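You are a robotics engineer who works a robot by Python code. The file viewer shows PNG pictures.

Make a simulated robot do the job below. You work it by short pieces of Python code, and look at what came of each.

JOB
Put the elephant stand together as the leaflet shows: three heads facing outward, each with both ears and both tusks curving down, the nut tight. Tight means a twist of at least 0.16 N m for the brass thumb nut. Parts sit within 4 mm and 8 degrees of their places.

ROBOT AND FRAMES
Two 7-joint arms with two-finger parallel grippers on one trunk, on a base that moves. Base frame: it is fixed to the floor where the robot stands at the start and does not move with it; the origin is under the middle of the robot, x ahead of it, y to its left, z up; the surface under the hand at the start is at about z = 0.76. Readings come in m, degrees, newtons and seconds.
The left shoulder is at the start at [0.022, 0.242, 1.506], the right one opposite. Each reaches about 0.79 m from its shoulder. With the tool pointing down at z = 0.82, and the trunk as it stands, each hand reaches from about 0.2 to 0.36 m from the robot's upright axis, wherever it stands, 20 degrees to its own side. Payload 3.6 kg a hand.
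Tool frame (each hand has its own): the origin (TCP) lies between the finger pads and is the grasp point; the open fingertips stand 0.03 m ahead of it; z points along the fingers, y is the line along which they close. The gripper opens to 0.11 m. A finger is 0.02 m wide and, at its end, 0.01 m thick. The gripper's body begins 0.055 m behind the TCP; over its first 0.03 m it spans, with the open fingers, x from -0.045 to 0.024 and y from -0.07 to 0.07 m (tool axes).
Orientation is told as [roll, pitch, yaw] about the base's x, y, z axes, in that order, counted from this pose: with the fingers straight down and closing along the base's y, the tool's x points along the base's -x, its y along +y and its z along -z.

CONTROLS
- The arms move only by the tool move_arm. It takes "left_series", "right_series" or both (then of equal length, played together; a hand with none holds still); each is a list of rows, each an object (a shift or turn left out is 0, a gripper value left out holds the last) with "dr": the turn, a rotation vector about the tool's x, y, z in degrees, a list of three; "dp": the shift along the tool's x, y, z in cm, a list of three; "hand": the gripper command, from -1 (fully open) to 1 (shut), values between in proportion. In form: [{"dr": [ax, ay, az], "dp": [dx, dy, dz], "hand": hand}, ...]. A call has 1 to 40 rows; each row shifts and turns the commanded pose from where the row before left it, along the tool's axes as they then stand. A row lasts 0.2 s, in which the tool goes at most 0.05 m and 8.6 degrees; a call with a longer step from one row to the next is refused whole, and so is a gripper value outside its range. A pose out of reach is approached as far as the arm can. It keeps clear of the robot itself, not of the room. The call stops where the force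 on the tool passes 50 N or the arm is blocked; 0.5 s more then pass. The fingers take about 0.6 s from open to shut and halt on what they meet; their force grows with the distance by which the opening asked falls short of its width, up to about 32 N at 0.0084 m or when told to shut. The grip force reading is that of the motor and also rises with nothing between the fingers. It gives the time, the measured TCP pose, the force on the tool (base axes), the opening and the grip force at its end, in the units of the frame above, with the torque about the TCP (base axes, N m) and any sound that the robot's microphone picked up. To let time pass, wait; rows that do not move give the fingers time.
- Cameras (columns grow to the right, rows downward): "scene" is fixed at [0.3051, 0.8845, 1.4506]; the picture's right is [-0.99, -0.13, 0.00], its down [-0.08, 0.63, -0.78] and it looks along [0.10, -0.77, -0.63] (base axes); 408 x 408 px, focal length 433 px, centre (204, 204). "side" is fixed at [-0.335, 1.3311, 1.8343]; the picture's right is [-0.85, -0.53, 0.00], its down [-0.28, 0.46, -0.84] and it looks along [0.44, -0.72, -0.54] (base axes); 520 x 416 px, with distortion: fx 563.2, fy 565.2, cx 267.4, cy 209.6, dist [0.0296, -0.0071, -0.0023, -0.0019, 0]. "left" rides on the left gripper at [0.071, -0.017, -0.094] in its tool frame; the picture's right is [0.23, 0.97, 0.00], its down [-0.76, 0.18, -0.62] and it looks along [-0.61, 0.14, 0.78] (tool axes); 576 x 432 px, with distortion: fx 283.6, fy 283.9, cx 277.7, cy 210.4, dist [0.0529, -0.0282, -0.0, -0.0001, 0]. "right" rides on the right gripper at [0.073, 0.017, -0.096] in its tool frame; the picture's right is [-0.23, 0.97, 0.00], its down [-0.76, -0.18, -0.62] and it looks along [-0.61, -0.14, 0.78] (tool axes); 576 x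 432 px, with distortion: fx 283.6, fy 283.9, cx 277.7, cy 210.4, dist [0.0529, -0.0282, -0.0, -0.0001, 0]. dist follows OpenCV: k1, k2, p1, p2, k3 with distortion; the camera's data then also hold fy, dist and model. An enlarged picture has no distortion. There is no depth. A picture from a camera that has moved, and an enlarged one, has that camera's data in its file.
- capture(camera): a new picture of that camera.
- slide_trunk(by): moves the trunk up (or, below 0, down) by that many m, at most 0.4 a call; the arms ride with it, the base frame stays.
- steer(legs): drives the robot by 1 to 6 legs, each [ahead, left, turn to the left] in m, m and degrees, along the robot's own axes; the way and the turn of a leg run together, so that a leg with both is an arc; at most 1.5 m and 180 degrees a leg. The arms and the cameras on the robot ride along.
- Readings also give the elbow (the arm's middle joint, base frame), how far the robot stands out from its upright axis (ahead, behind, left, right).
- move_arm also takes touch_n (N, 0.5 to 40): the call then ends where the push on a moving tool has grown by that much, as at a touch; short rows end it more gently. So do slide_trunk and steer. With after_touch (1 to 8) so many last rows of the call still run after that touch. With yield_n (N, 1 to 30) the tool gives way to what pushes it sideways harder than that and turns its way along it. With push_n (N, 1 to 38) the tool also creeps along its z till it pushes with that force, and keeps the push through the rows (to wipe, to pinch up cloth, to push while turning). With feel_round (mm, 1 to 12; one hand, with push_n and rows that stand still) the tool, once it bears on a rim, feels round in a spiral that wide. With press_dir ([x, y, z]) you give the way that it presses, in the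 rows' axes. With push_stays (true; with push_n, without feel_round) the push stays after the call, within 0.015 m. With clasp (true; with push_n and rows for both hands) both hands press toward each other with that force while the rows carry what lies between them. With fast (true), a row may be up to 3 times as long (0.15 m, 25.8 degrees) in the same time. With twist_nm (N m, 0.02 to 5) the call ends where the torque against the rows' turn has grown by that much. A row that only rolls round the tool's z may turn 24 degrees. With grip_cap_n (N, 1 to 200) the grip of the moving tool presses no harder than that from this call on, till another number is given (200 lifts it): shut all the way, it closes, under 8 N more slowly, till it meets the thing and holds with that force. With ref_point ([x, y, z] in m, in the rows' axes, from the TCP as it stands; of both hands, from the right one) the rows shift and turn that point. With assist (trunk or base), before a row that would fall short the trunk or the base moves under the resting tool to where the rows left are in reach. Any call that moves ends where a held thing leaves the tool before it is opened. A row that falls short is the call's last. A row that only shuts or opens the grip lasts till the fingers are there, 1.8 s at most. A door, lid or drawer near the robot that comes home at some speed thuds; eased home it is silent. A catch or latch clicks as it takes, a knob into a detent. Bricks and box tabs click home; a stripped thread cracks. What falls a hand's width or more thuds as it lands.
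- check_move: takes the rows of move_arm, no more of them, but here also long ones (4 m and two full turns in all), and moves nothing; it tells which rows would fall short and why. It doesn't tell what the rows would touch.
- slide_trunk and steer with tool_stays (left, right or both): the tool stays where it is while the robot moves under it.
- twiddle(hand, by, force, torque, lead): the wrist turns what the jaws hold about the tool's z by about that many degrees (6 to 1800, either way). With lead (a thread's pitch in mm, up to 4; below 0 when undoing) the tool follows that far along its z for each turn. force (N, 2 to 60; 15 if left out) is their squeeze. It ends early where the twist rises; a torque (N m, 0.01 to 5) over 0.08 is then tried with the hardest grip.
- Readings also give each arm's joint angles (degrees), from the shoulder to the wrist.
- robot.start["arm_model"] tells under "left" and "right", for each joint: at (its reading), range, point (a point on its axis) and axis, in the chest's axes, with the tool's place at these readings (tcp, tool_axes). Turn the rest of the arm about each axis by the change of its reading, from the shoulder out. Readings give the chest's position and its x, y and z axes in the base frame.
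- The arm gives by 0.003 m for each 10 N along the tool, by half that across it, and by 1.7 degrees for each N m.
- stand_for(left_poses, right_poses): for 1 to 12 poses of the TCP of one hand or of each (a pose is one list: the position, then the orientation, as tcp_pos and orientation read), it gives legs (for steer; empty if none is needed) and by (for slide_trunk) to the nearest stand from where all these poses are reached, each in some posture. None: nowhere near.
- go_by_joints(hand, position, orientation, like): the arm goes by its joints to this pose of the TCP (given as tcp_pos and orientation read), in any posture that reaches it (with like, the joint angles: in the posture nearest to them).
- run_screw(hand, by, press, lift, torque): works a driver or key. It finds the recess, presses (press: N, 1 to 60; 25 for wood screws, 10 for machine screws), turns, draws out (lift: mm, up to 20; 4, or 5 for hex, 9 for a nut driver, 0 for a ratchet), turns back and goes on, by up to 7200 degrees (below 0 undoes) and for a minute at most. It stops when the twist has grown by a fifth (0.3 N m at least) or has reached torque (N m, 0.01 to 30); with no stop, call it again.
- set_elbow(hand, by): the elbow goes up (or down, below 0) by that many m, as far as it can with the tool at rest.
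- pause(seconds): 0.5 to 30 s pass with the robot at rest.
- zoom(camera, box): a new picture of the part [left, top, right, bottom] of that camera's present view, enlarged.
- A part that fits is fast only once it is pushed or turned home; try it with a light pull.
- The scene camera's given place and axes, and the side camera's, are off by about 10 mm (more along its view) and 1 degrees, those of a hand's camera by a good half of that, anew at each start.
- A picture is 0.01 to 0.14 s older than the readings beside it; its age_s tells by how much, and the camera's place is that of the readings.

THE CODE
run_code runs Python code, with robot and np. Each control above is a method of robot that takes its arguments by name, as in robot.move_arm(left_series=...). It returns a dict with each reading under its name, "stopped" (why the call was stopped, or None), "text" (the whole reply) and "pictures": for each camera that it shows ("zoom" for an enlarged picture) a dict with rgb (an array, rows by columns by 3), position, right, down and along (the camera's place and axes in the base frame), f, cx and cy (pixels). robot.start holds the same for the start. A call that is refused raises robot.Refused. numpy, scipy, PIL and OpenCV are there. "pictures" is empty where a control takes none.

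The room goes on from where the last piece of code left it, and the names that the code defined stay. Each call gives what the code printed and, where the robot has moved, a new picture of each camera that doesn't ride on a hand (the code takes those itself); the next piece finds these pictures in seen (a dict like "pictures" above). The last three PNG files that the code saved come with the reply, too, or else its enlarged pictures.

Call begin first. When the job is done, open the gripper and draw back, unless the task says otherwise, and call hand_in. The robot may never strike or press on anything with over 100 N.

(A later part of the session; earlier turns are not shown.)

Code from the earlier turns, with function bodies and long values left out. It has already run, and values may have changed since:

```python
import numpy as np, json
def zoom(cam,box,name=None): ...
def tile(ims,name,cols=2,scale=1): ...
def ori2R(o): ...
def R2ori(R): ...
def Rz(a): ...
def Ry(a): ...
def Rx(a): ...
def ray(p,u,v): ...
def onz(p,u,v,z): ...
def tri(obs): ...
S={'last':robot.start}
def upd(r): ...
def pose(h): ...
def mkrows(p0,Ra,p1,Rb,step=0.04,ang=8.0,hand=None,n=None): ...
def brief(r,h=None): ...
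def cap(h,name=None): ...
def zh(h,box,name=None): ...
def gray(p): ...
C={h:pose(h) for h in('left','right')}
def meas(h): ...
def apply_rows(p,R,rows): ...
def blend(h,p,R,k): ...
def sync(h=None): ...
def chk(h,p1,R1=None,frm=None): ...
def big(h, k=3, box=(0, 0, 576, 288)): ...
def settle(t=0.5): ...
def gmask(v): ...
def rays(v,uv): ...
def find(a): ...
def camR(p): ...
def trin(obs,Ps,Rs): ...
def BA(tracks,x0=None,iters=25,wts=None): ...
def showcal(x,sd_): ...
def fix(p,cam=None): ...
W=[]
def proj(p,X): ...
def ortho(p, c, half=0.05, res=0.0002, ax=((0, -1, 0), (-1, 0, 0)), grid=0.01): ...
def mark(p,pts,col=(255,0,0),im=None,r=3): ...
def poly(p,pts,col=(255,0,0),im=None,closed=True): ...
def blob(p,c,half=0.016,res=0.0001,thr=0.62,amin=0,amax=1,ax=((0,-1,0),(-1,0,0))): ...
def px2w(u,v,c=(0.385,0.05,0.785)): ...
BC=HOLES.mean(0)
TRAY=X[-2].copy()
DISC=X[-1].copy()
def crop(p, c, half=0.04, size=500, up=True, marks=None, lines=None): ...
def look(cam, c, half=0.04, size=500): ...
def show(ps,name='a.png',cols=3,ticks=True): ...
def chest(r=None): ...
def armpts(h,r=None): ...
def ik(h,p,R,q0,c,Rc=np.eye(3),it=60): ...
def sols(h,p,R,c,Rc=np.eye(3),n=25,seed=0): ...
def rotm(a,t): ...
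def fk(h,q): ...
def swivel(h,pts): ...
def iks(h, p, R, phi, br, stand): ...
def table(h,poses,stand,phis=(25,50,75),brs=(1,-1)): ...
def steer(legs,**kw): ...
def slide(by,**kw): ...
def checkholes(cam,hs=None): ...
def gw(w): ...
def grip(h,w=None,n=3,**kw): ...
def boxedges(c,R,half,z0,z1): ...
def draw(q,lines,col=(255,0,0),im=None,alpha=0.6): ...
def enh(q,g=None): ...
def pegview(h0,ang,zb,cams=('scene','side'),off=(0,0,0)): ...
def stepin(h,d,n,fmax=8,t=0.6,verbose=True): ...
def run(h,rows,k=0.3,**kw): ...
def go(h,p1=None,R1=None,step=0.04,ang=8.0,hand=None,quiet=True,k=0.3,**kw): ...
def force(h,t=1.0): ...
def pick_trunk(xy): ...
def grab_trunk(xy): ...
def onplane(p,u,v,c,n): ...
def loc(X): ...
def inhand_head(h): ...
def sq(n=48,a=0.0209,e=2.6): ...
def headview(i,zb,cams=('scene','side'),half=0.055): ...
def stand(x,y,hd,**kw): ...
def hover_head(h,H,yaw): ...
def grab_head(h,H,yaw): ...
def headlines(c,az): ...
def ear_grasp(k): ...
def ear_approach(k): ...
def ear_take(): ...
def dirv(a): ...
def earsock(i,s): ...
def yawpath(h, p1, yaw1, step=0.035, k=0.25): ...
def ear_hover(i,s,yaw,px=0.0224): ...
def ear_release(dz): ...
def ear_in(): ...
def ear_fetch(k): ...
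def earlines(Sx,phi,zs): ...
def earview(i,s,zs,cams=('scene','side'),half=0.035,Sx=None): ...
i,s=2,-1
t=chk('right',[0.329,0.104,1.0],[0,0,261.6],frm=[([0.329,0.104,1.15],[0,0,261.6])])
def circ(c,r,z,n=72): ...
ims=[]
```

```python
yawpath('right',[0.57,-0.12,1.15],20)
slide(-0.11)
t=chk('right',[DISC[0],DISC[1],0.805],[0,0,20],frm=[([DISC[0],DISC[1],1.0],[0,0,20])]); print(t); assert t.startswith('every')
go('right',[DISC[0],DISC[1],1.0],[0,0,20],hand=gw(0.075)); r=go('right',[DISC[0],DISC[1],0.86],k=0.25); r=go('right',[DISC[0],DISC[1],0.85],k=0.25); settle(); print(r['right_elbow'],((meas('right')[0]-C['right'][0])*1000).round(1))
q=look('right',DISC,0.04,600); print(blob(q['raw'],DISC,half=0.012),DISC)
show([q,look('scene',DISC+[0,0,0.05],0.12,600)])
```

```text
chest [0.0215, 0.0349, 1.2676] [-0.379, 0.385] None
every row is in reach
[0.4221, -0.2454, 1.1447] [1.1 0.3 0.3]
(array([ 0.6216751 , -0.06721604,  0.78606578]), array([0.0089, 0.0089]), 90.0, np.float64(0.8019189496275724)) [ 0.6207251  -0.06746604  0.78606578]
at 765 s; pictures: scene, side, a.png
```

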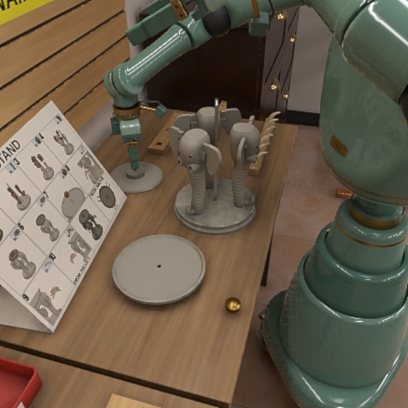

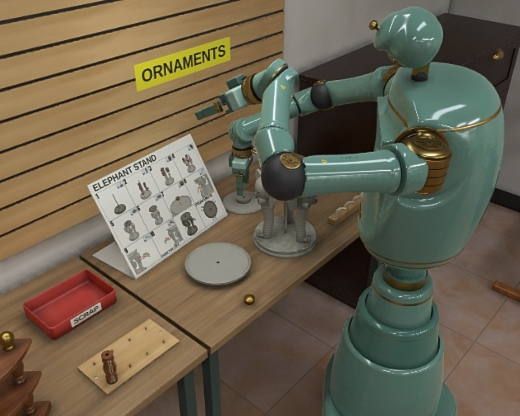

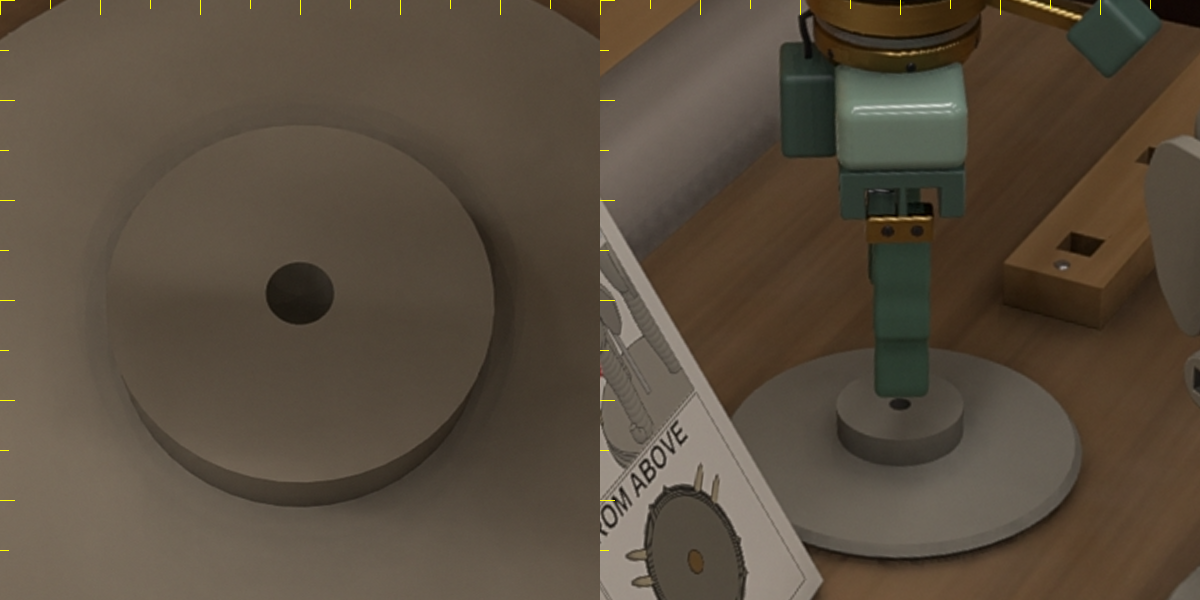

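```python
r=go('right',[DISC[0],DISC[1],0.8048],[0,0,20],step=0.01,touch_n=3,k=0.15,quiet=False)
r=grip('right'); brief(r,'right'); print(force('right'),C['right'][0]); assert 0.048<r['right_gripper_width']<0.054
GD=C['right'][0].copy()
r=go('right',C['right'][0]+[0,-0.002,0.02],step=0.005,k=0.1)
r=go('right',[0.61,-0.10,0.90],step=0.02,k=0.1); r=go('right',[0.61,-0.10,1.02],step=0.03,k=0.1); print(force('right'),r['right_gripper_width'])
slide(0.12)
p_,R_=meas('right'); c=p_+R_@[0,0,GD[2]-0.7861]
q=look('right',c,0.04,600); o=blob(q['raw'],c,half=0.012); HIN=(o[0]-p_)@R_; print('hole in tool frame',(HIN*1000).round(2))
ROD=np.array([0.3885,0.0373,1.0564])
zb=GD[2]-0.76
r=go('right',[0.55,-0.06,1.14],[0,0,20],step=0.03,k=0.3)
tg=ROD-ori2R([0,0,20])@[HIN[0],HIN[1],0]
r=go('right',[tg[0],tg[1],1.14],[0,0,20],step=0.03,k=0.3)
r=go('right',[tg[0],tg[1],ROD[2]+zb+0.005],[0,0,20],step=0.01,k=0.25,touch_n=3,quiet=False); settle(); print(C['right'][0],tg)
def discview(z0,cams=('scene','side')):
    ims=[]
    for cam in cams:
        q=enh(look(cam,[ROD[0],ROD[1],z0+0.015],0.045,700))
        im=draw(q,[circ(ROD,0.0044,z0+0.0261),circ(ROD,0.026,z0+0.0261)])
        ims.append(draw(q,[circ(ROD,0.004,ROD[2]),[[ROD[0],ROD[1],0.9],ROD]],(0,255,0),im))
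    return ims
show(discview(ROD[2]+0.005)+[q],cols=2)
```

```text
right p [ 0.6217 -0.0669  0.804 ] o [0.0, -0.1, 20.0] F [-0.4, -0.8, -0.9] T [0.06, 0.0, -0.01] w 0.0746 g 0.0 stop None
   err mm [ 1.   0.6 -0.8] deg 0.10
right p [ 0.6218 -0.0672  0.8036] o [-0.1, 0.0, 20.0] F [0.1, 0.1, 0.5] T [-0.07, -0.02, 0.02] w 0.0488 g 31.9 stop None
(array([-0.04,  0.03, -0.13]), array([-0.03, -0.02,  0.01])) [ 0.62096421 -0.06736302  0.804572  ]
(array([-0.1 ,  0.13, -1.99]), array([ 0.05, -0.01,  0.  ])) 0.0489
chest [0.0035, 0.0274, 1.3866] [-0.499, 0.265] None
hole in tool frame [-1.51  1.37 18.48]
right p [0.3891 0.0378 1.1441] o [0.1, 0.2, 20.1] F [-0.4, 0.3, -1.3] T [0.02, -0.01, 0.0] w 0.0489 g 31.6 stop None
   err mm [1.5 2.3 4.1] deg 0.24
right p [0.3901 0.0362 1.1075] o [0.1, 0.2, 20.1] F [1.0, 0.4, -1.7] T [-0.05, -0.01, -0.05] w 0.0489 g 32.1 stop None
   err mm [2.5 0.7 1.5] deg 0.24
[0.38818751 0.03567502 1.106354  ] [0.38755001 0.03550002 1.0564    ]
at 782 s; pictures: scene, side, a.png
```

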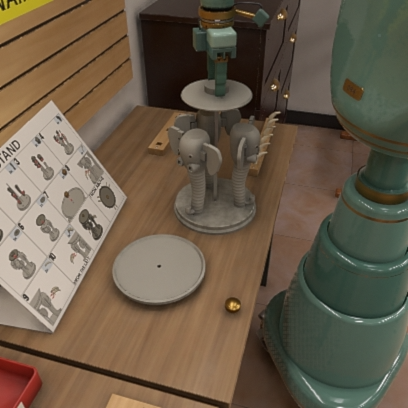

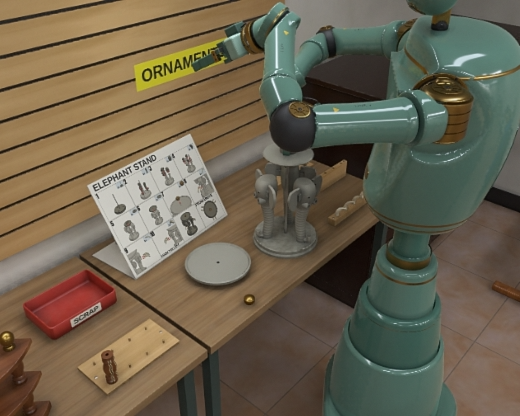

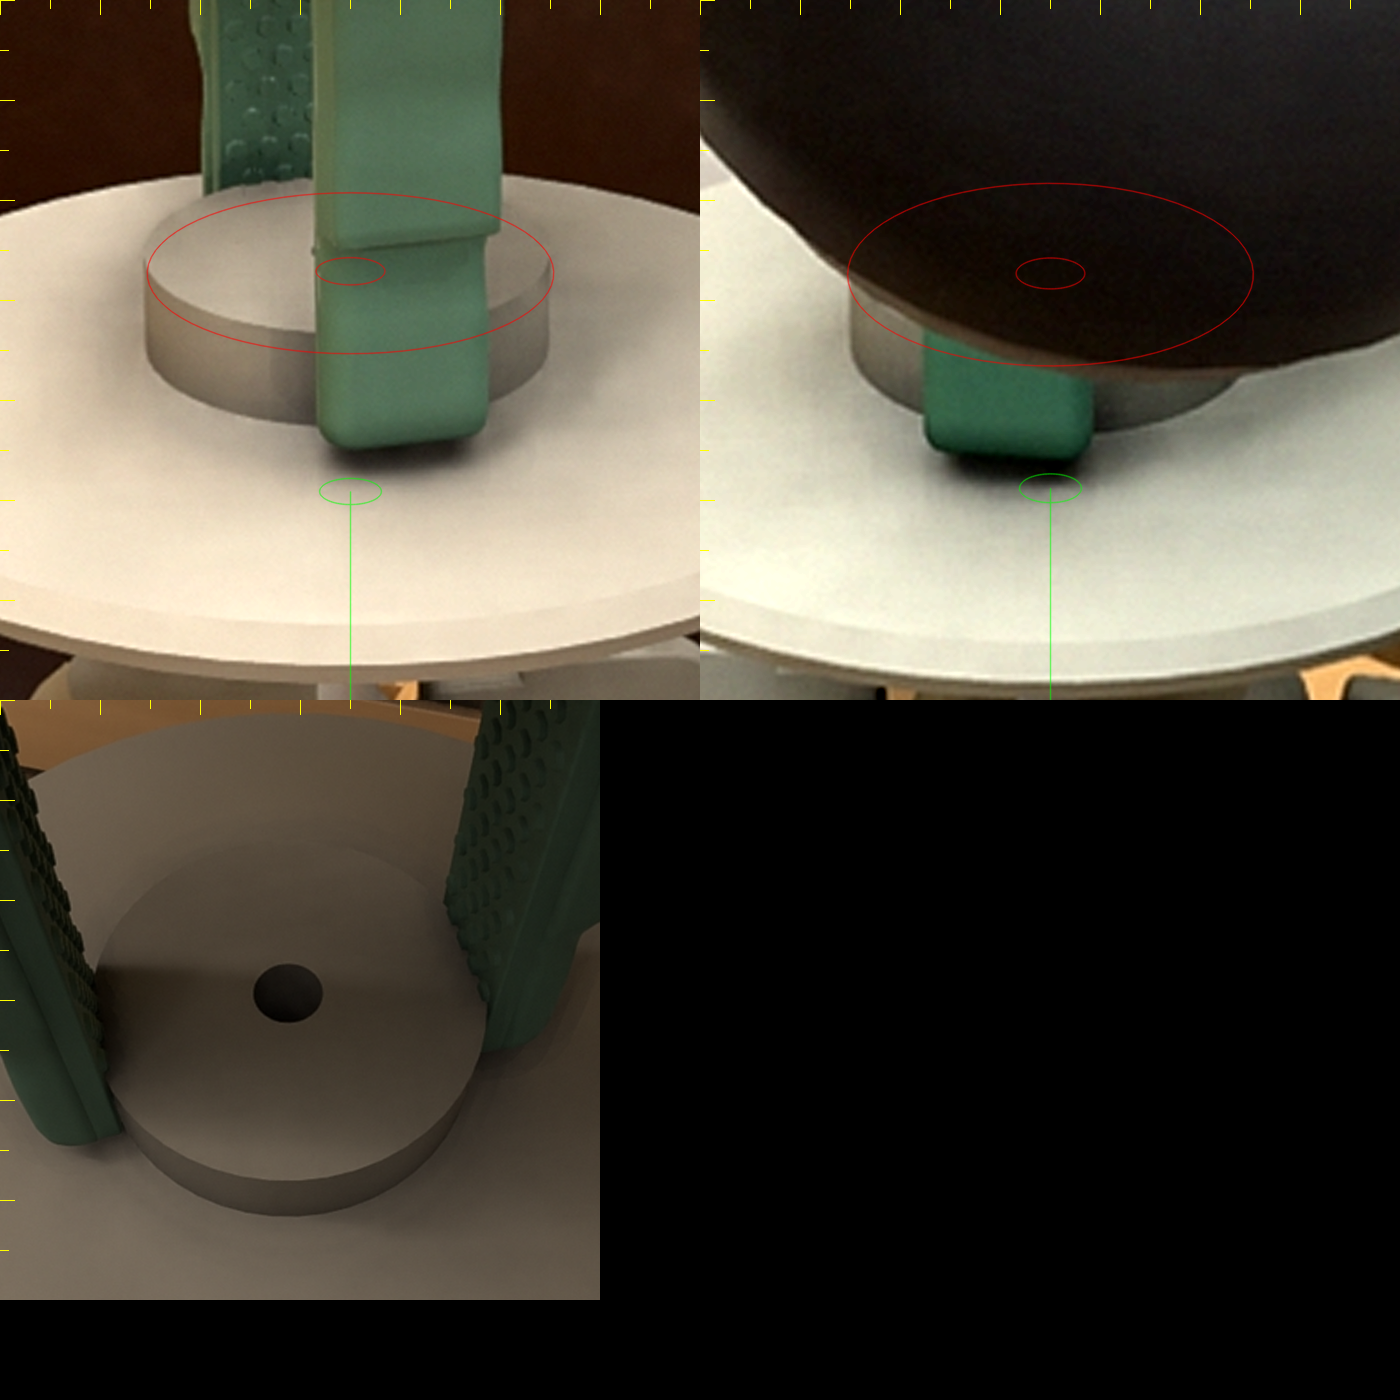

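```python
go('right',C['right'][0]+[-0.0004,0.0006,0],k=0)
ok=stepin('right',[0,0,-0.002],7,fmax=2.5)
print(ok)
```

```text
[ 389.4   36.  1105.1] cmd [ 387.8   36.3 1104.4] F [-0.22  0.25 -2.11] T [ 0.03  0.01 -0.01] 0.0489 []
[ 389.6   36.9 1102.8] cmd [ 387.8   36.3 1102.4] F [ 0.12 -0.31 -2.03] T [-0.01  0.02 -0.01] 0.0489 []
[ 387.8   37.  1101.2] cmd [ 387.8   36.3 1100.4] F [ 0.14 -0.09 -1.85] T [-0.01  0.02  0.  ] 0.0489 []
[ 387.7   37.  1101.1] cmd [ 387.8   36.3 1098.4] F [ 0.7  -0.51  3.29] T [-0.03 -0.05 -0.04] 0.0489 []
False
at 787 s; pictures: scene, side
```

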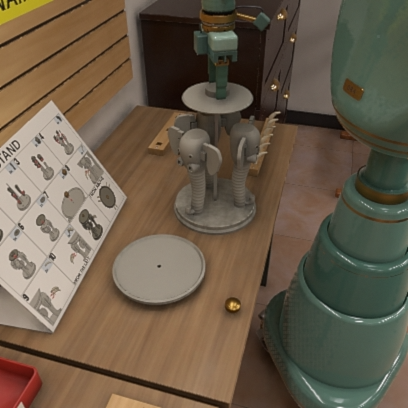

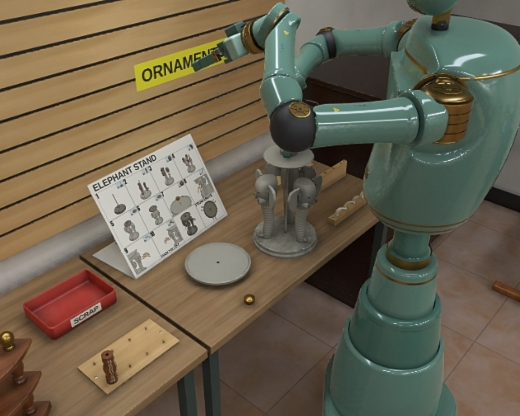

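```python
go('right',C['right'][0]+[0,0,0.004],k=0); settle(); brief(S['last'],'right'); print(C['right'][0])
z0=C['right'][0][2]-zb+0.001
ims=[]
for cam in('scene','side'):
    q=enh(look(cam,[ROD[0],ROD[1],z0+0.005],0.085,900))
    im=draw(q,[circ(ROD,0.0044,z0+0.0261),circ(ROD,0.026,z0+0.0261),circ(ROD,0.0755,z0+0.002)])
    ims.append(draw(q,[circ(ROD,0.004,ROD[2]),[[ROD[0],ROD[1],0.9],ROD]],(0,255,0),im))
show(ims)
```

```text
right p [0.3881 0.0379 1.1027] o [0.1, 0.3, 19.9] F [0.2, -0.7, -1.4] T [0.0, 0.03, 0.01] w 0.0489 g 32.1 stop None
[0.38778751 0.03627502 1.102354  ]
at 788 s; pictures: scene, side, a.png
```

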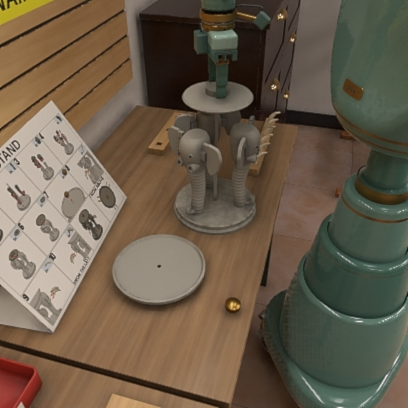

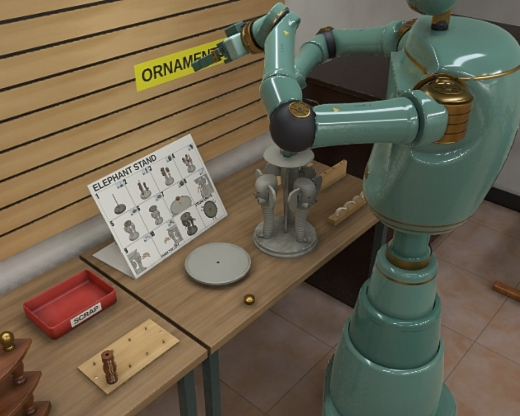

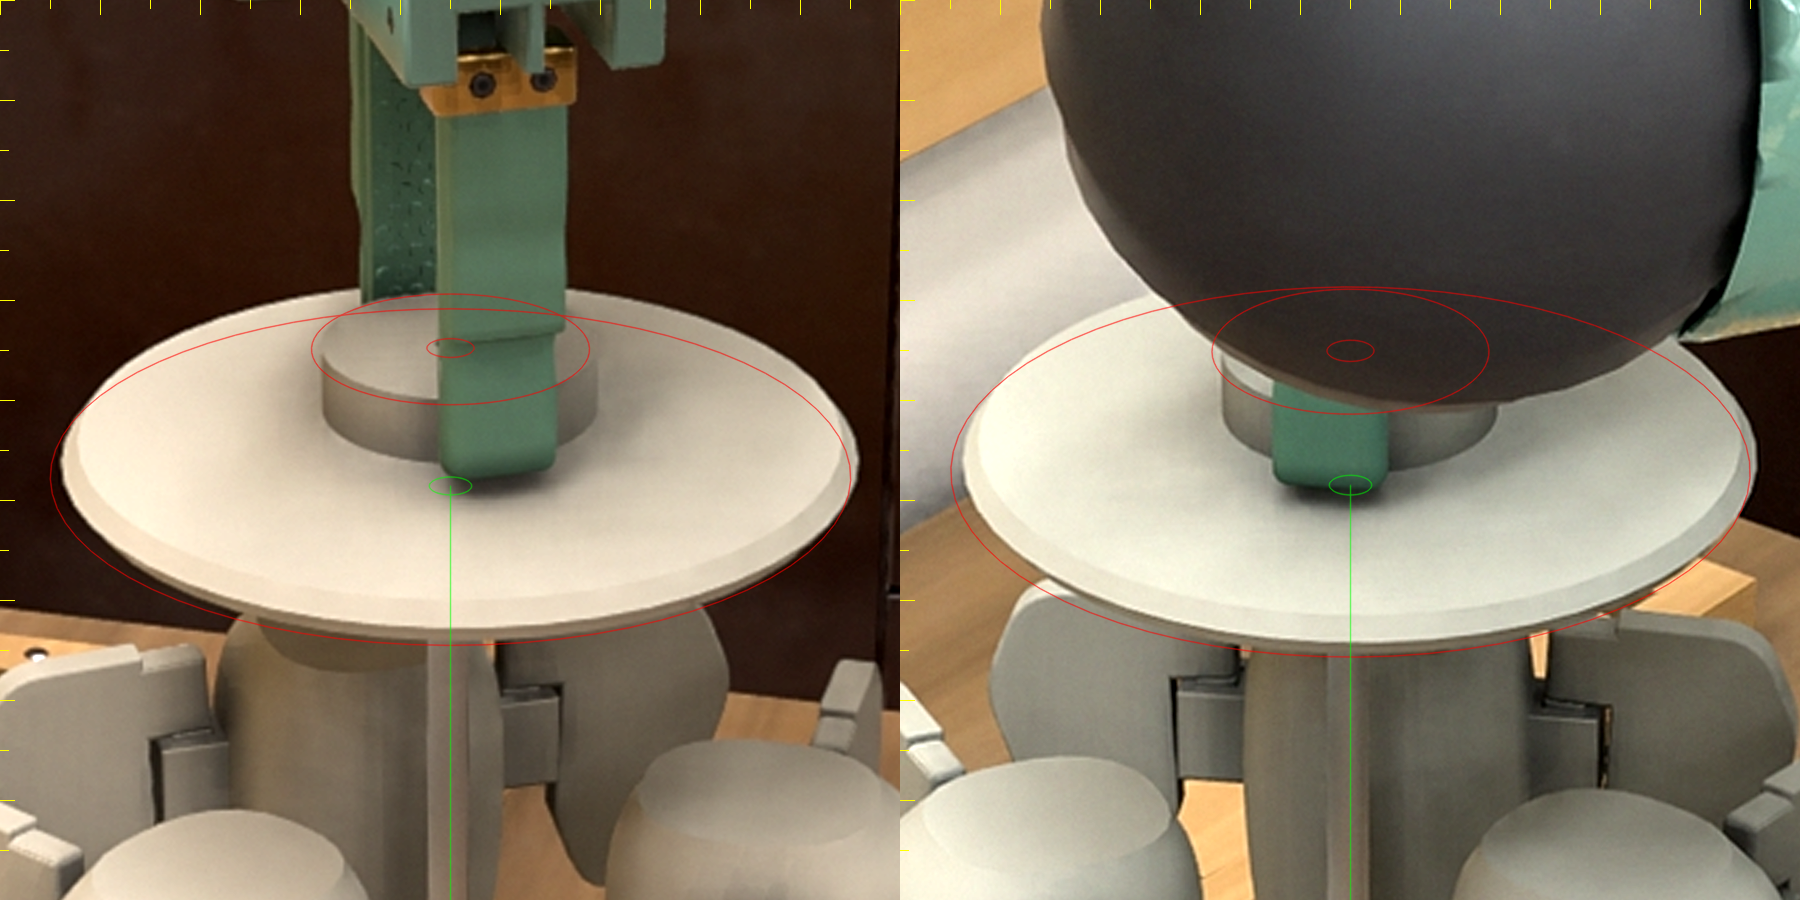

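```python
go('right',C['right'][0]+[0.0018,0.0005,0],k=0); settle(); brief(S['last'],'right'); print(C['right'][0])
def discview2(z0):
    ims=[]
    for cam in('scene','side'):
        q=enh(look(cam,[ROD[0],ROD[1],z0+0.005],0.085,900))
        im=draw(q,[circ(ROD,0.0044,z0+0.0261),circ(ROD,0.026,z0+0.0261),circ(ROD,0.075,z0+0.004)])
        ims.append(draw(q,[circ(ROD,0.004,ROD[2]),[[ROD[0],ROD[1],0.9],ROD]],(0,255,0),im)[250:750])
    return ims
show(discview2(z0))
```

```text
right p [0.3885 0.0365 1.1031] o [0.1, 0.3, 19.9] F [0.2, -0.2, -1.8] T [0.03, 0.03, 0.0] w 0.0489 g 33.0 stop None
[0.38958751 0.03677502 1.102354  ]
at 789 s; pictures: scene, side, a.png
```

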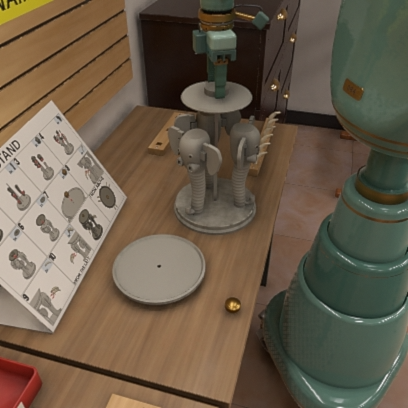

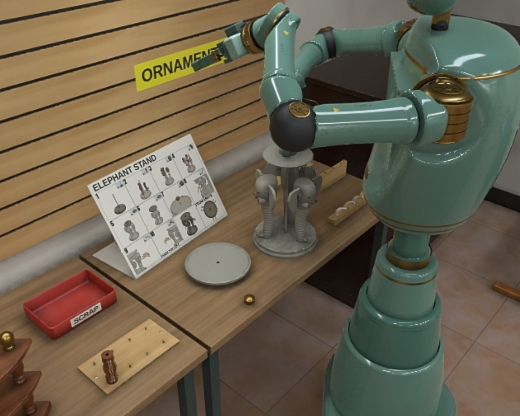

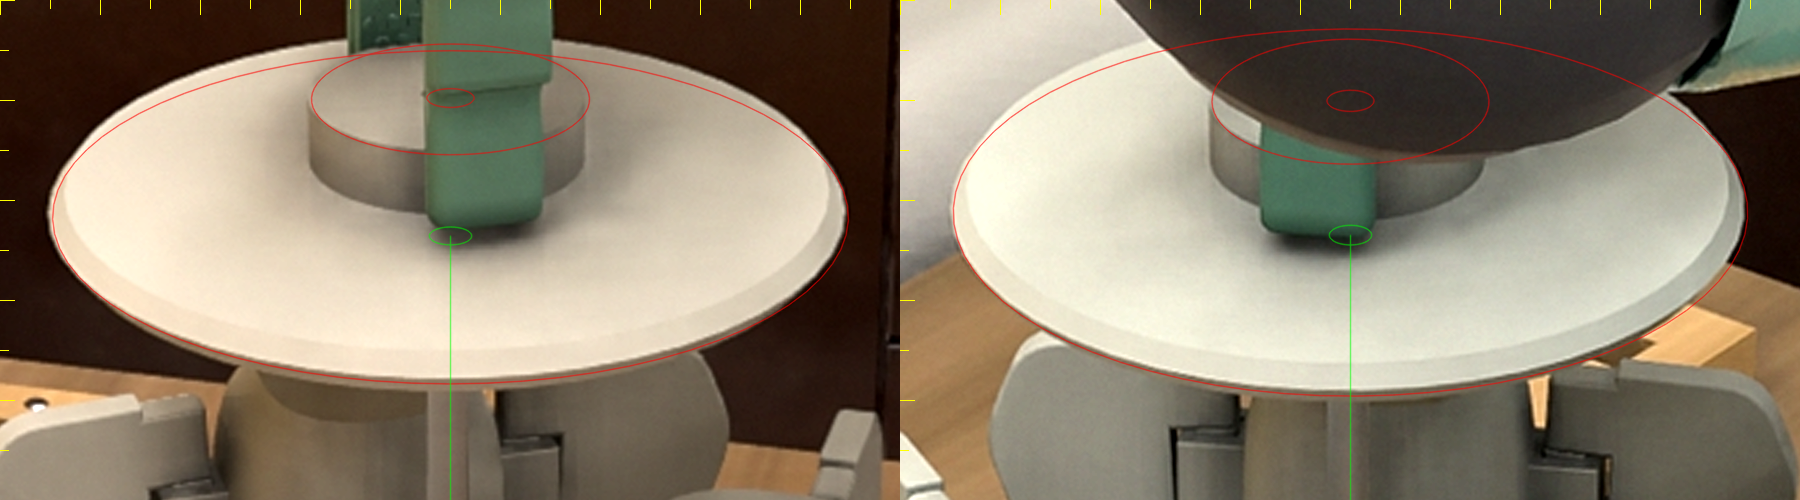

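```python
ok=stepin('right',[0,0,-0.0035],3,fmax=3)
print(ok)
```

```text
[ 389.7   36.9 1100.1] cmd [ 389.6   36.8 1098.9] F [-0.41  0.1  -2.08] T [0.01 0.02 0.  ] 0.0489 []
[ 390.2   37.5 1096.9] cmd [ 389.6   36.8 1095.4] F [ 0.09 -0.18 -2.22] T [ 0.05  0.02 -0.02] 0.0489 []
[ 389.7   37.6 1093.5] cmd [ 389.6   36.8 1091.9] F [ 0.05 -0.2  -2.43] T [ 0.02 -0.01 -0.02] 0.0489 []
True
at 792 s; pictures: scene, side
```

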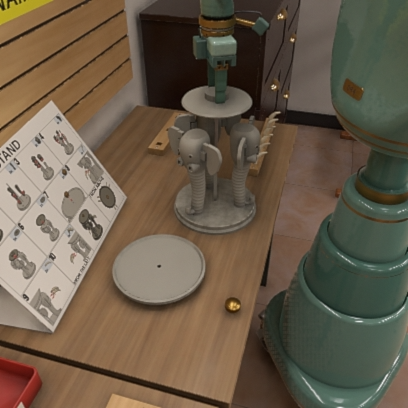

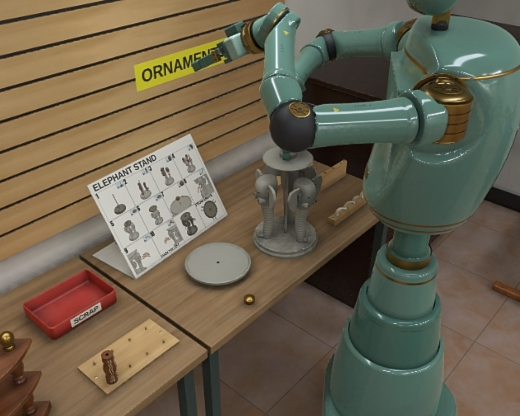

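```python
ok=stepin('right',[0,0,-0.004],8,fmax=3)
if ok: ok=stepin('right',[0,0,-0.002],10,fmax=3)
show([look('scene',[ROD[0],ROD[1],1.01],0.1,800),look('side',[ROD[0],ROD[1],1.01],0.1,800)])
```

```text
[ 390.8   36.9 1089.9] cmd [ 389.6   36.8 1087.9] F [ 0.26 -0.22 -2.18] T [-0.02 -0.04  0.01] 0.0489 []
[ 389.3   37.  1083.1] cmd [ 389.6   36.8 1083.9] F [ 0.93  0.77 -1.84] T [ 0.03 -0.04 -0.02] 0.0489 []
[ 389.8   37.  1080.1] cmd [ 389.6   36.8 1079.9] F [-0.56  1.37 -1.64] T [0.06 0.01 0.02] 0.0489 []
[ 389.4   37.7 1076.5] cmd [ 389.6   36.8 1075.9] F [-0.09 -0.2  -2.2 ] T [ 0.05 -0.02  0.02] 0.0489 []
[ 389.2   37.5 1070.8] cmd [ 389.6   36.8 1071.9] F [ 0.28  0.25 -2.17] T [0.   0.   0.01] 0.0489 []
[ 389.1   36.4 1068.4] cmd [ 389.6   36.8 1067.9] F [ 0.09 -0.17 -1.8 ] T [-0.02 -0.01  0.  ] 0.0489 []
[ 388.7   37.1 1063.3] cmd [ 389.6   36.8 1063.9] F [ 0.22  0.36 -2.48] T [ 0.01 -0.05  0.01] 0.0489 []
[ 389.4   37.  1059.3] cmd [ 389.6   36.8 1059.9] F [-0.11  0.06 -2.22] T [ 0.02  0.03 -0.02] 0.0489 []
[ 390.1   38.  1058.5] cmd [ 389.6   36.8 1057.9] F [ 0.31  0.14 -1.6 ] T [-0.02  0.01  0.  ] 0.0489 []
[ 389.5   37.3 1055.5] cmd [ 389.6   36.8 1055.9] F [ 0.61  0.8  -2.23] T [ 0.02 -0.01 -0.02] 0.0489 []
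[ 388.9   37.3 1054.8] cmd [ 389.6   36.8 1053.9] F [ 0.99  0.08 -2.05] T [ 0.02 -0.04  0.01] 0.0489 []
[ 390.    36.5 1052. ] cmd [ 389.6   36.8 1051.9] F [ 0.06 -0.14 -2.12] T [ 0.02  0.06 -0.03] 0.0489 []
[ 389.1   36.9 1050.9] cmd [ 389.6   36.8 1049.9] F [-0.32  0.39 -2.35] T [0.03 0.03 0.04] 0.0489 []
[ 389.9   37.3 1047.4] cmd [ 389.6   36.8 1047.9] F [ 0.07  0.14 -2.13] T [0.05 0.02 0.  ] 0.0489 []
[ 389.9   36.9 1046.3] cmd [ 389.6   36.8 1045.9] F [-0.9   0.15 -2.29] T [-0.02  0.03  0.02] 0.0489 []
[ 388.7   36.7 1044.8] cmd [ 389.6   36.8 1043.9] F [ 0.14 -0.23 -2.43] T [ 0.07  0.02 -0.02] 0.0489 []
[ 388.5   37.7 1042.1] cmd [ 389.6   36.8 1041.9] F [ 0.92  1.49 -1.66] T [ 0.06  0.   -0.02] 0.0489 []
[ 388.2   36.8 1041.8] cmd [ 389.6   36.8 1039.9] F [1.67 0.7  1.18] T [0.17 0.01 0.  ] 0.0487 []
at 813 s; pictures: scene, side, a.png
```

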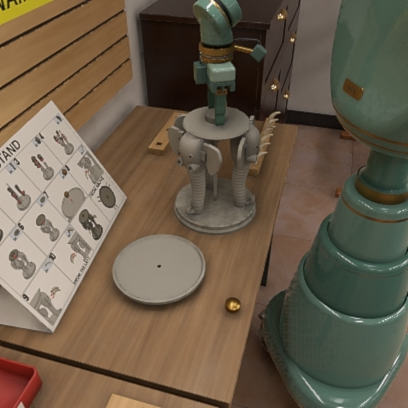

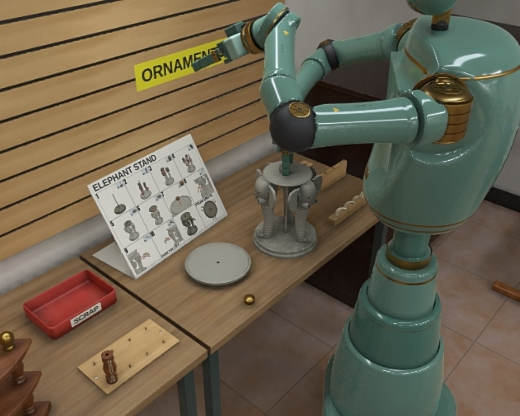

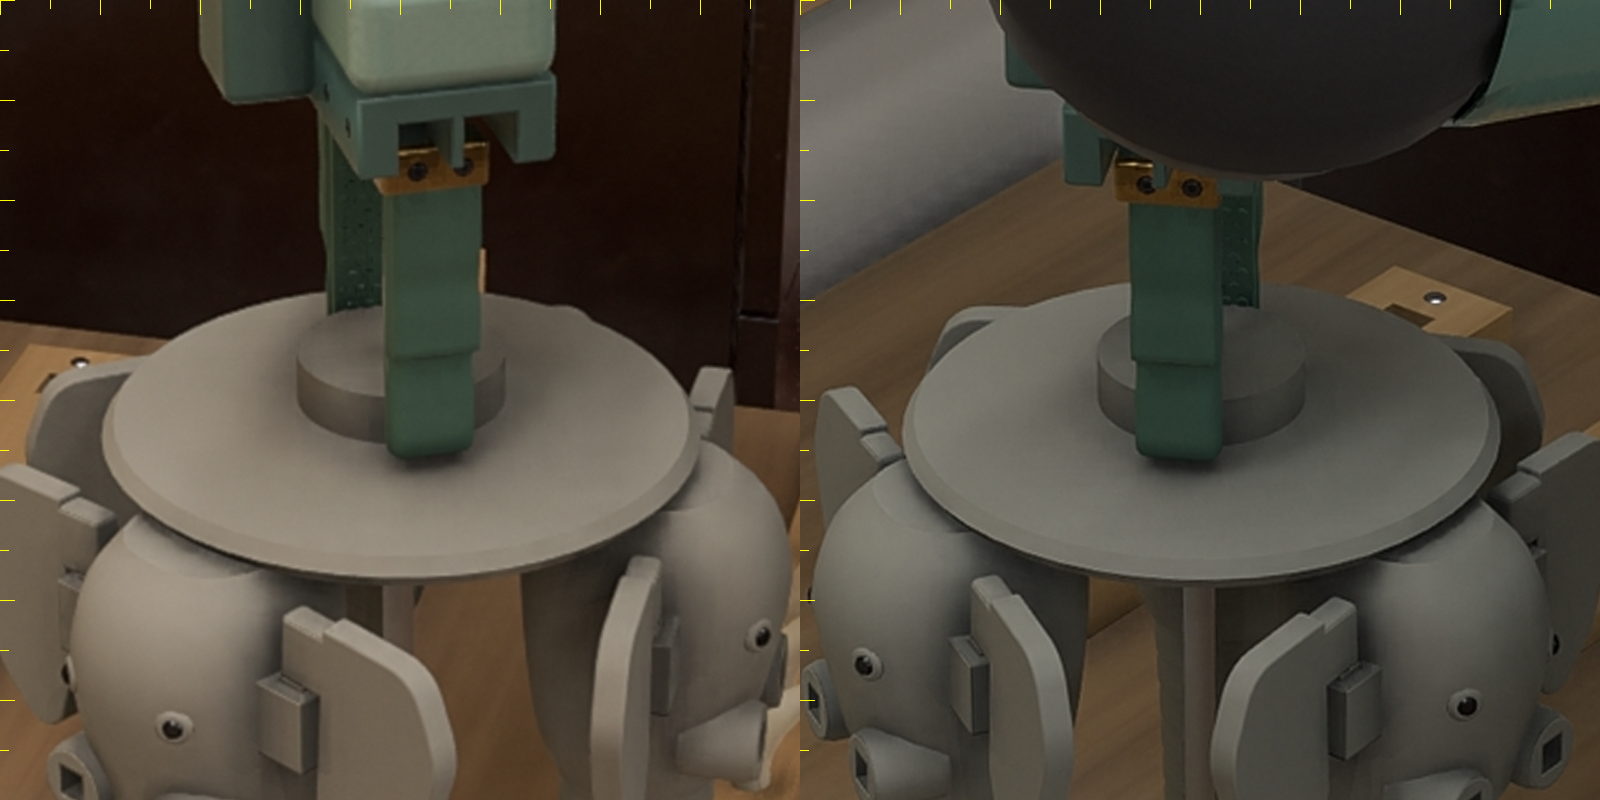

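```python
grip('right',0.075)
r=go('right',C['right'][0]+[0,0,0.07],step=0.015,touch_n=3,k=0.15)
go('right',[0.40,0.02,1.16]); r=go('right',[0.50,-0.2,1.2],[0,0,0])
show([look('scene',[ROD[0],ROD[1],1.01],0.1,800),look('side',[ROD[0],ROD[1],1.01],0.1,800)])
print(S['last']['text'])
```

```text
clock: 820.7
left_tcp_pos: [0.4493, 0.2783, 1.4103]
left_orientation: [0.2, -60.4, -0.3]
left_wrist_force: [-1.1, 0.1, 0.9]
left_wrist_torque: [0.0, -0.01, 0.03]
left_gripper_width: 0.1077
left_grasp_force: 0.1
left_joint angles: [92.0, 30.0, -67.2, 112.1, 76.0, -90.9, 82.4]
left_elbow: [0.122, 0.4944, 1.3954]
right_tcp_pos: [0.4999, -0.2006, 1.202]
right_orientation: [-0.2, 0.2, 0.1]
right_wrist_force: [-0.2, -0.1, 0.3]
right_wrist_torque: [-0.04, -0.01, 0.0]
right_gripper_width: 0.0744
right_grasp_force: 0.1
right_joint angles: [87.0, 80.8, -83.2, 113.4, 127.5, -113.3, 94.4]
right_elbow: [0.3215, -0.4284, 1.3836]
right joints allow a turn about the tool's z of: [80.0, -270.0]
trunk travel left (down, up): [-0.497, 0.266]
robot x, y, heading: [-0.0022, 0.019, 24.8]
stands out: [0.577, 0.293, 0.444, 0.61]
chest position: [0.0027, 0.0267, 1.3839]
chest axes: [[0.9078, 0.4183, -0.0292], [-0.4185, 0.9082, -0.0001], [0.0264, 0.0123, 0.9996]]
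at 821 s; pictures: scene, side, a.png
```

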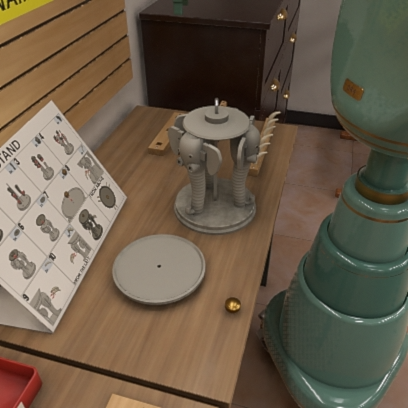

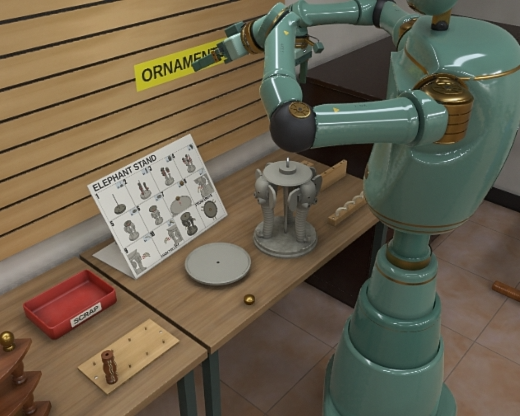

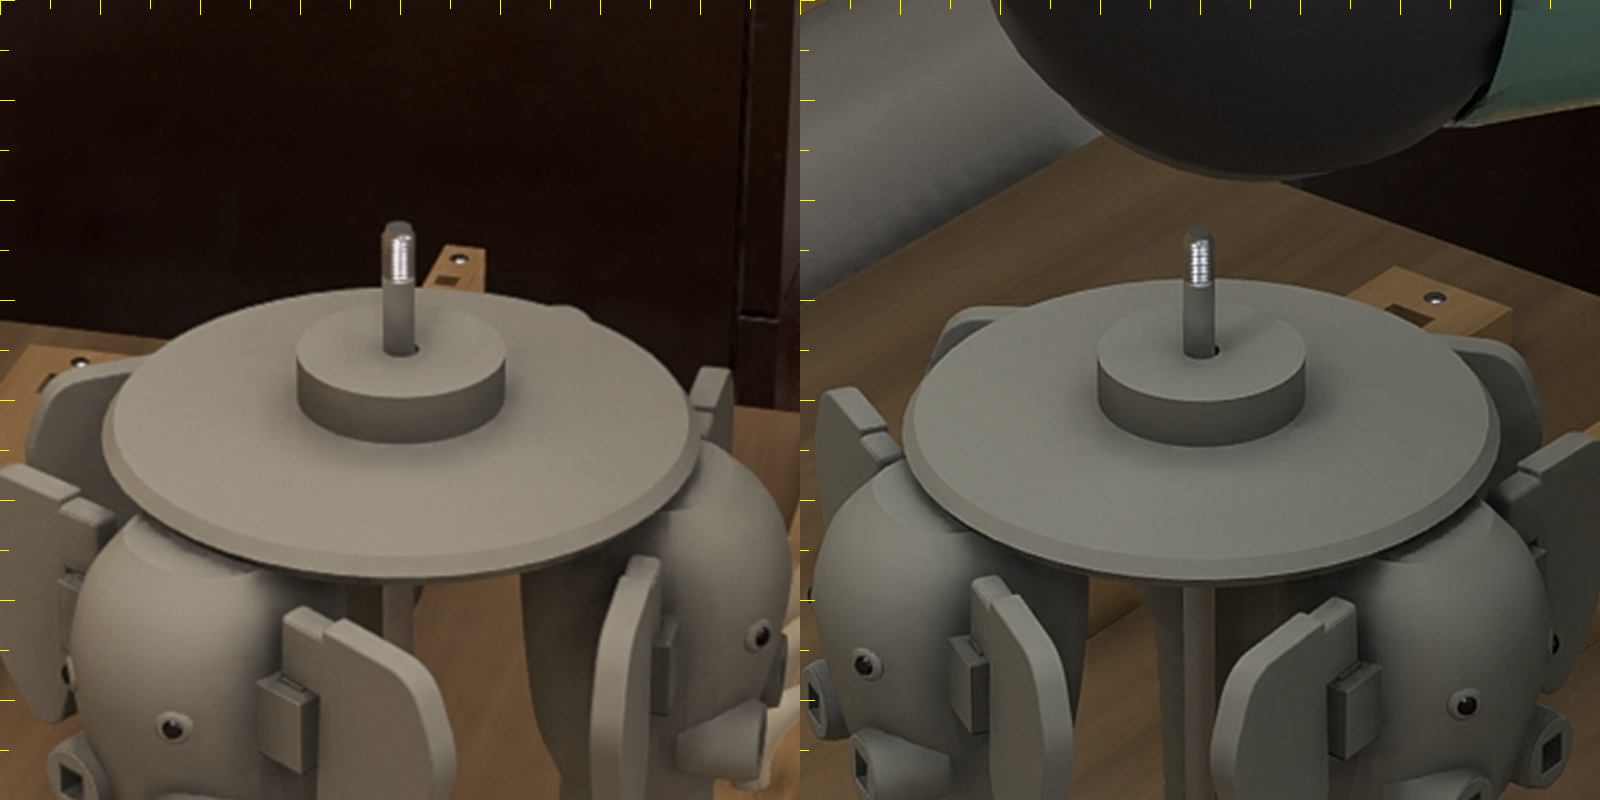

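```python
go('right',[0.52,-0.08,1.30],[0,0,20]); go('left',[0.36,0.40,1.33],[0,-30,25])
stand(0.0,0.08,-10); slide(-0.08); brief(S['last'])
Qn=[look('scene',[0.313,0.36,0.775],0.03,500),look('side',[0.313,0.36,0.775],0.03,500),crop(W[13],[0.313,0.36,0.775],0.03,500),crop(W[7],[0.313,0.36,0.775],0.03,500)]
go('left',[0.42,0.36,1.15],[0,0,-9]); r=go('left',[0.33,0.36,0.90],[0,0,-9],hand=gw(0.06)); settle(); print(r['left_elbow'],r['left_joint angles'])
Qn.append(look('left',[0.313,0.36,0.775],0.03,500))
show(Qn)
```

```text
stand [-0.0045, 0.0869, -9.4] [0.0058, 0.0814, 1.3834] None
chest [0.0169, 0.0798, 1.3043] [-0.417, 0.346] None
left p [0.5085 0.1867 1.252 ] o [0.0, -30.1, -9.3] F [0.5, -0.6, -0.3] T [-0.01, 0.01, 0.01] w 0.1077 g 0.1 stop None
right p [ 0.372  -0.2976  1.2232] o [-0.2, 0.2, -14.5] F [0.5, 0.4, 0.5] T [-0.02, -0.06, 0.0] w 0.0744 g 0.1 stop None
[0.2274, 0.581, 1.2458] [70.2, 72.6, -110.3, 123.7, 76.7, -71.0, 81.6]
at 832 s; pictures: scene, side, a.png
```

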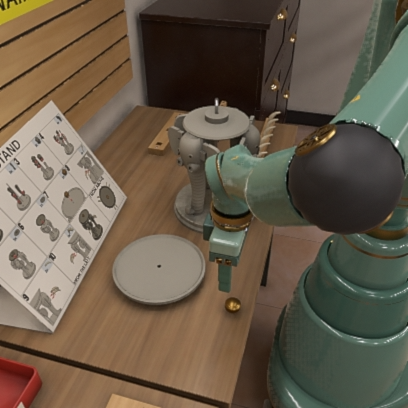

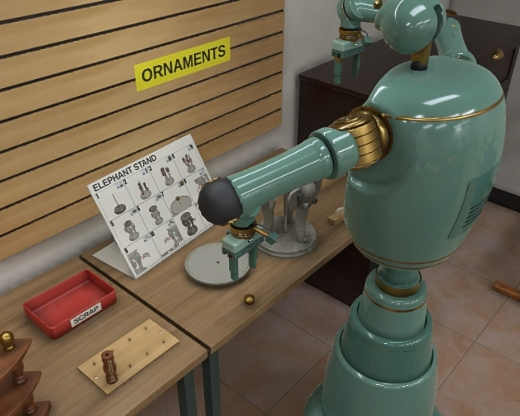

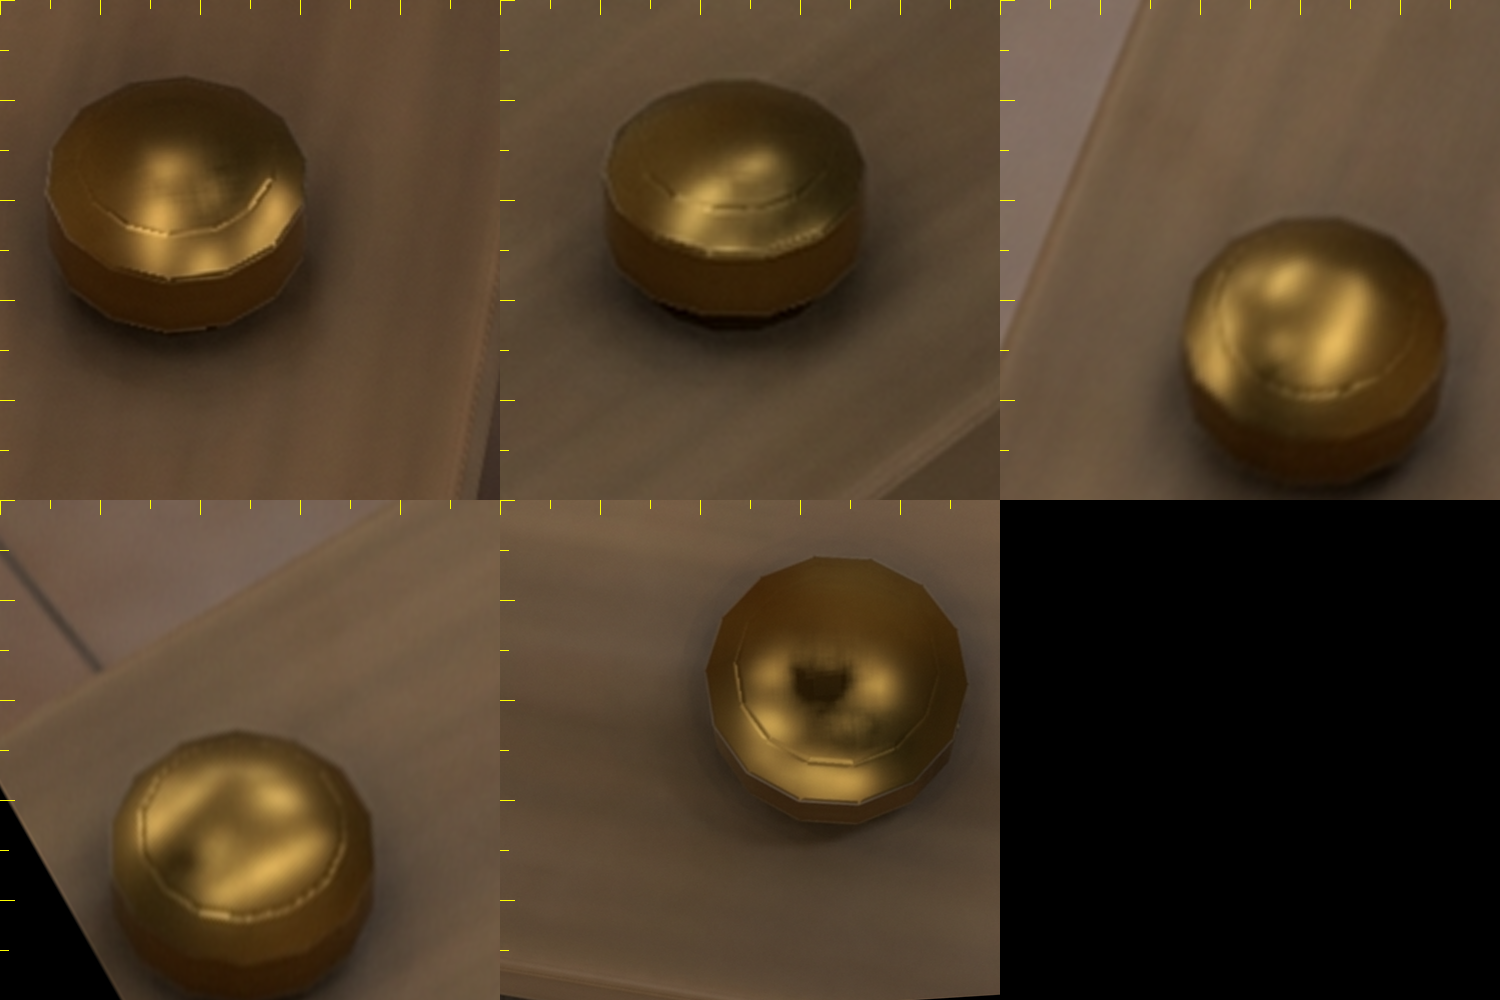

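```python
NUT,r_=tri([(Qn[0],176,178),(Qn[1],235,169),(Qn[4],336,180)]); print(NUT,r_*1000)
ims=[draw(q,[circ(NUT,0.0155,NUT[2]),circ(NUT,0.0155,NUT[2]-0.0095),circ(NUT,0.0115,0.76)]) for q in (Qn[0],Qn[1],Qn[4])]
show(ims)
NP=np.array([0.46,0.45])
print(chk('left',[NP[0],NP[1],0.795],frm=[([NUT[0],NUT[1],0.795],None),([NUT[0],NUT[1],0.86],None)]))
```

```text
[0.32184988 0.34968277 0.77581682] [0.14431496 0.17590835 0.31324198]
every row is in reach
at 832 s; pictures: scene, side, a.png
```

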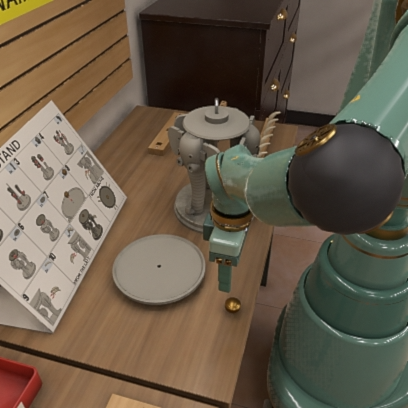

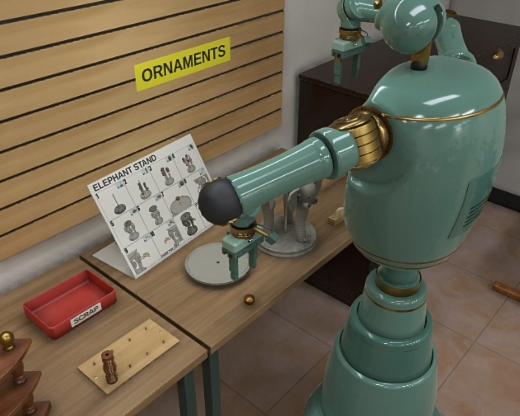

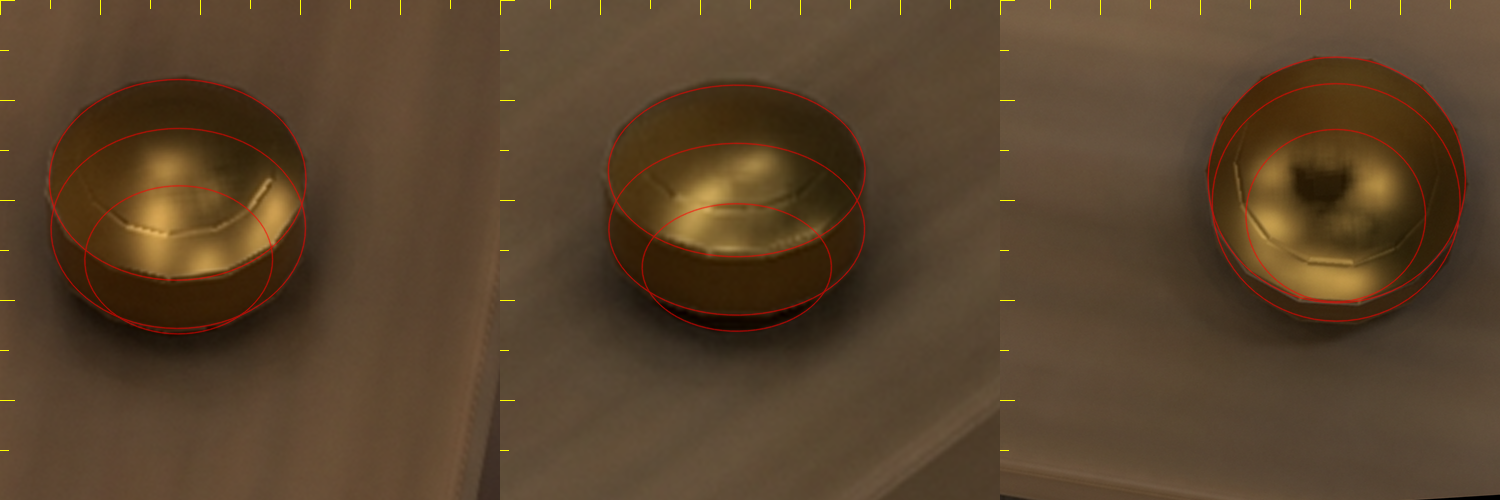

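```python
go('left',[NUT[0],NUT[1],0.84],[0,0,-9],hand=gw(0.05),k=0.25)
r=go('left',[NUT[0],NUT[1],0.7945],step=0.01,touch_n=3,k=0.15,quiet=False)
r=grip('left'); brief(r,'left'); assert 0.026<r['left_gripper_width']<0.033
gz=C['left'][0][2]
go('left',C['left'][0]+[0,0,0.02],step=0.006,k=0.1); go('left',C['left'][0]+[0,0,0.05],k=0.1); print(force('left'))
go('left',[0.36,0.45,0.865],step=0.025,k=0.15); go('left',[*NP,0.865],step=0.025,k=0.15)
r=go('left',[*NP,gz+0.004],step=0.012,touch_n=3,k=0.15)
stepin('left',[0,0,-0.0015],5,fmax=0.8)
grip('left',0.05)
go('left',C['left'][0]+[0,0,0.06],step=0.015,k=0.15); go('left',[0.44,0.42,0.98])
```

```text
left p [0.3206 0.3491 0.794 ] o [0.0, 0.1, -8.9] F [0.3, -0.3, 0.2] T [0.02, 0.0, 0.01] w 0.0495 g 0.1 stop None
   err mm [-1.2 -0.6 -0.5] deg 0.11
left p [0.3218 0.3499 0.7956] o [0.0, 0.1, -8.9] F [0.1, 0.1, 0.9] T [0.03, -0.02, 0.03] w 0.031 g 31.6 stop None
(array([ 0.24,  0.  , -0.89]), array([-0.01,  0.01,  0.01]))
[460.6 449.9 797.2] cmd [460.  450.1 797.1] F [-0.15  0.04 -0.79] T [-0.03  0.01  0.  ] 0.031 []
[459.9 449.7 795.9] cmd [460.  450.1 795.6] F [-0.1  -0.18 -0.86] T [-0.02 -0.02  0.  ] 0.031 []
[460.1 451.2 794.9] cmd [460.  450.1 794.1] F [-0.83  0.49  0.52] T [-0.02  0.02  0.  ] 0.031 []
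[460.1 451.2 794.9] cmd [460.  450.1 792.6] F [-1.55  0.17  4.01] T [0.01 0.02 0.02] 0.031 []
at 854 s; pictures: scene, side
```

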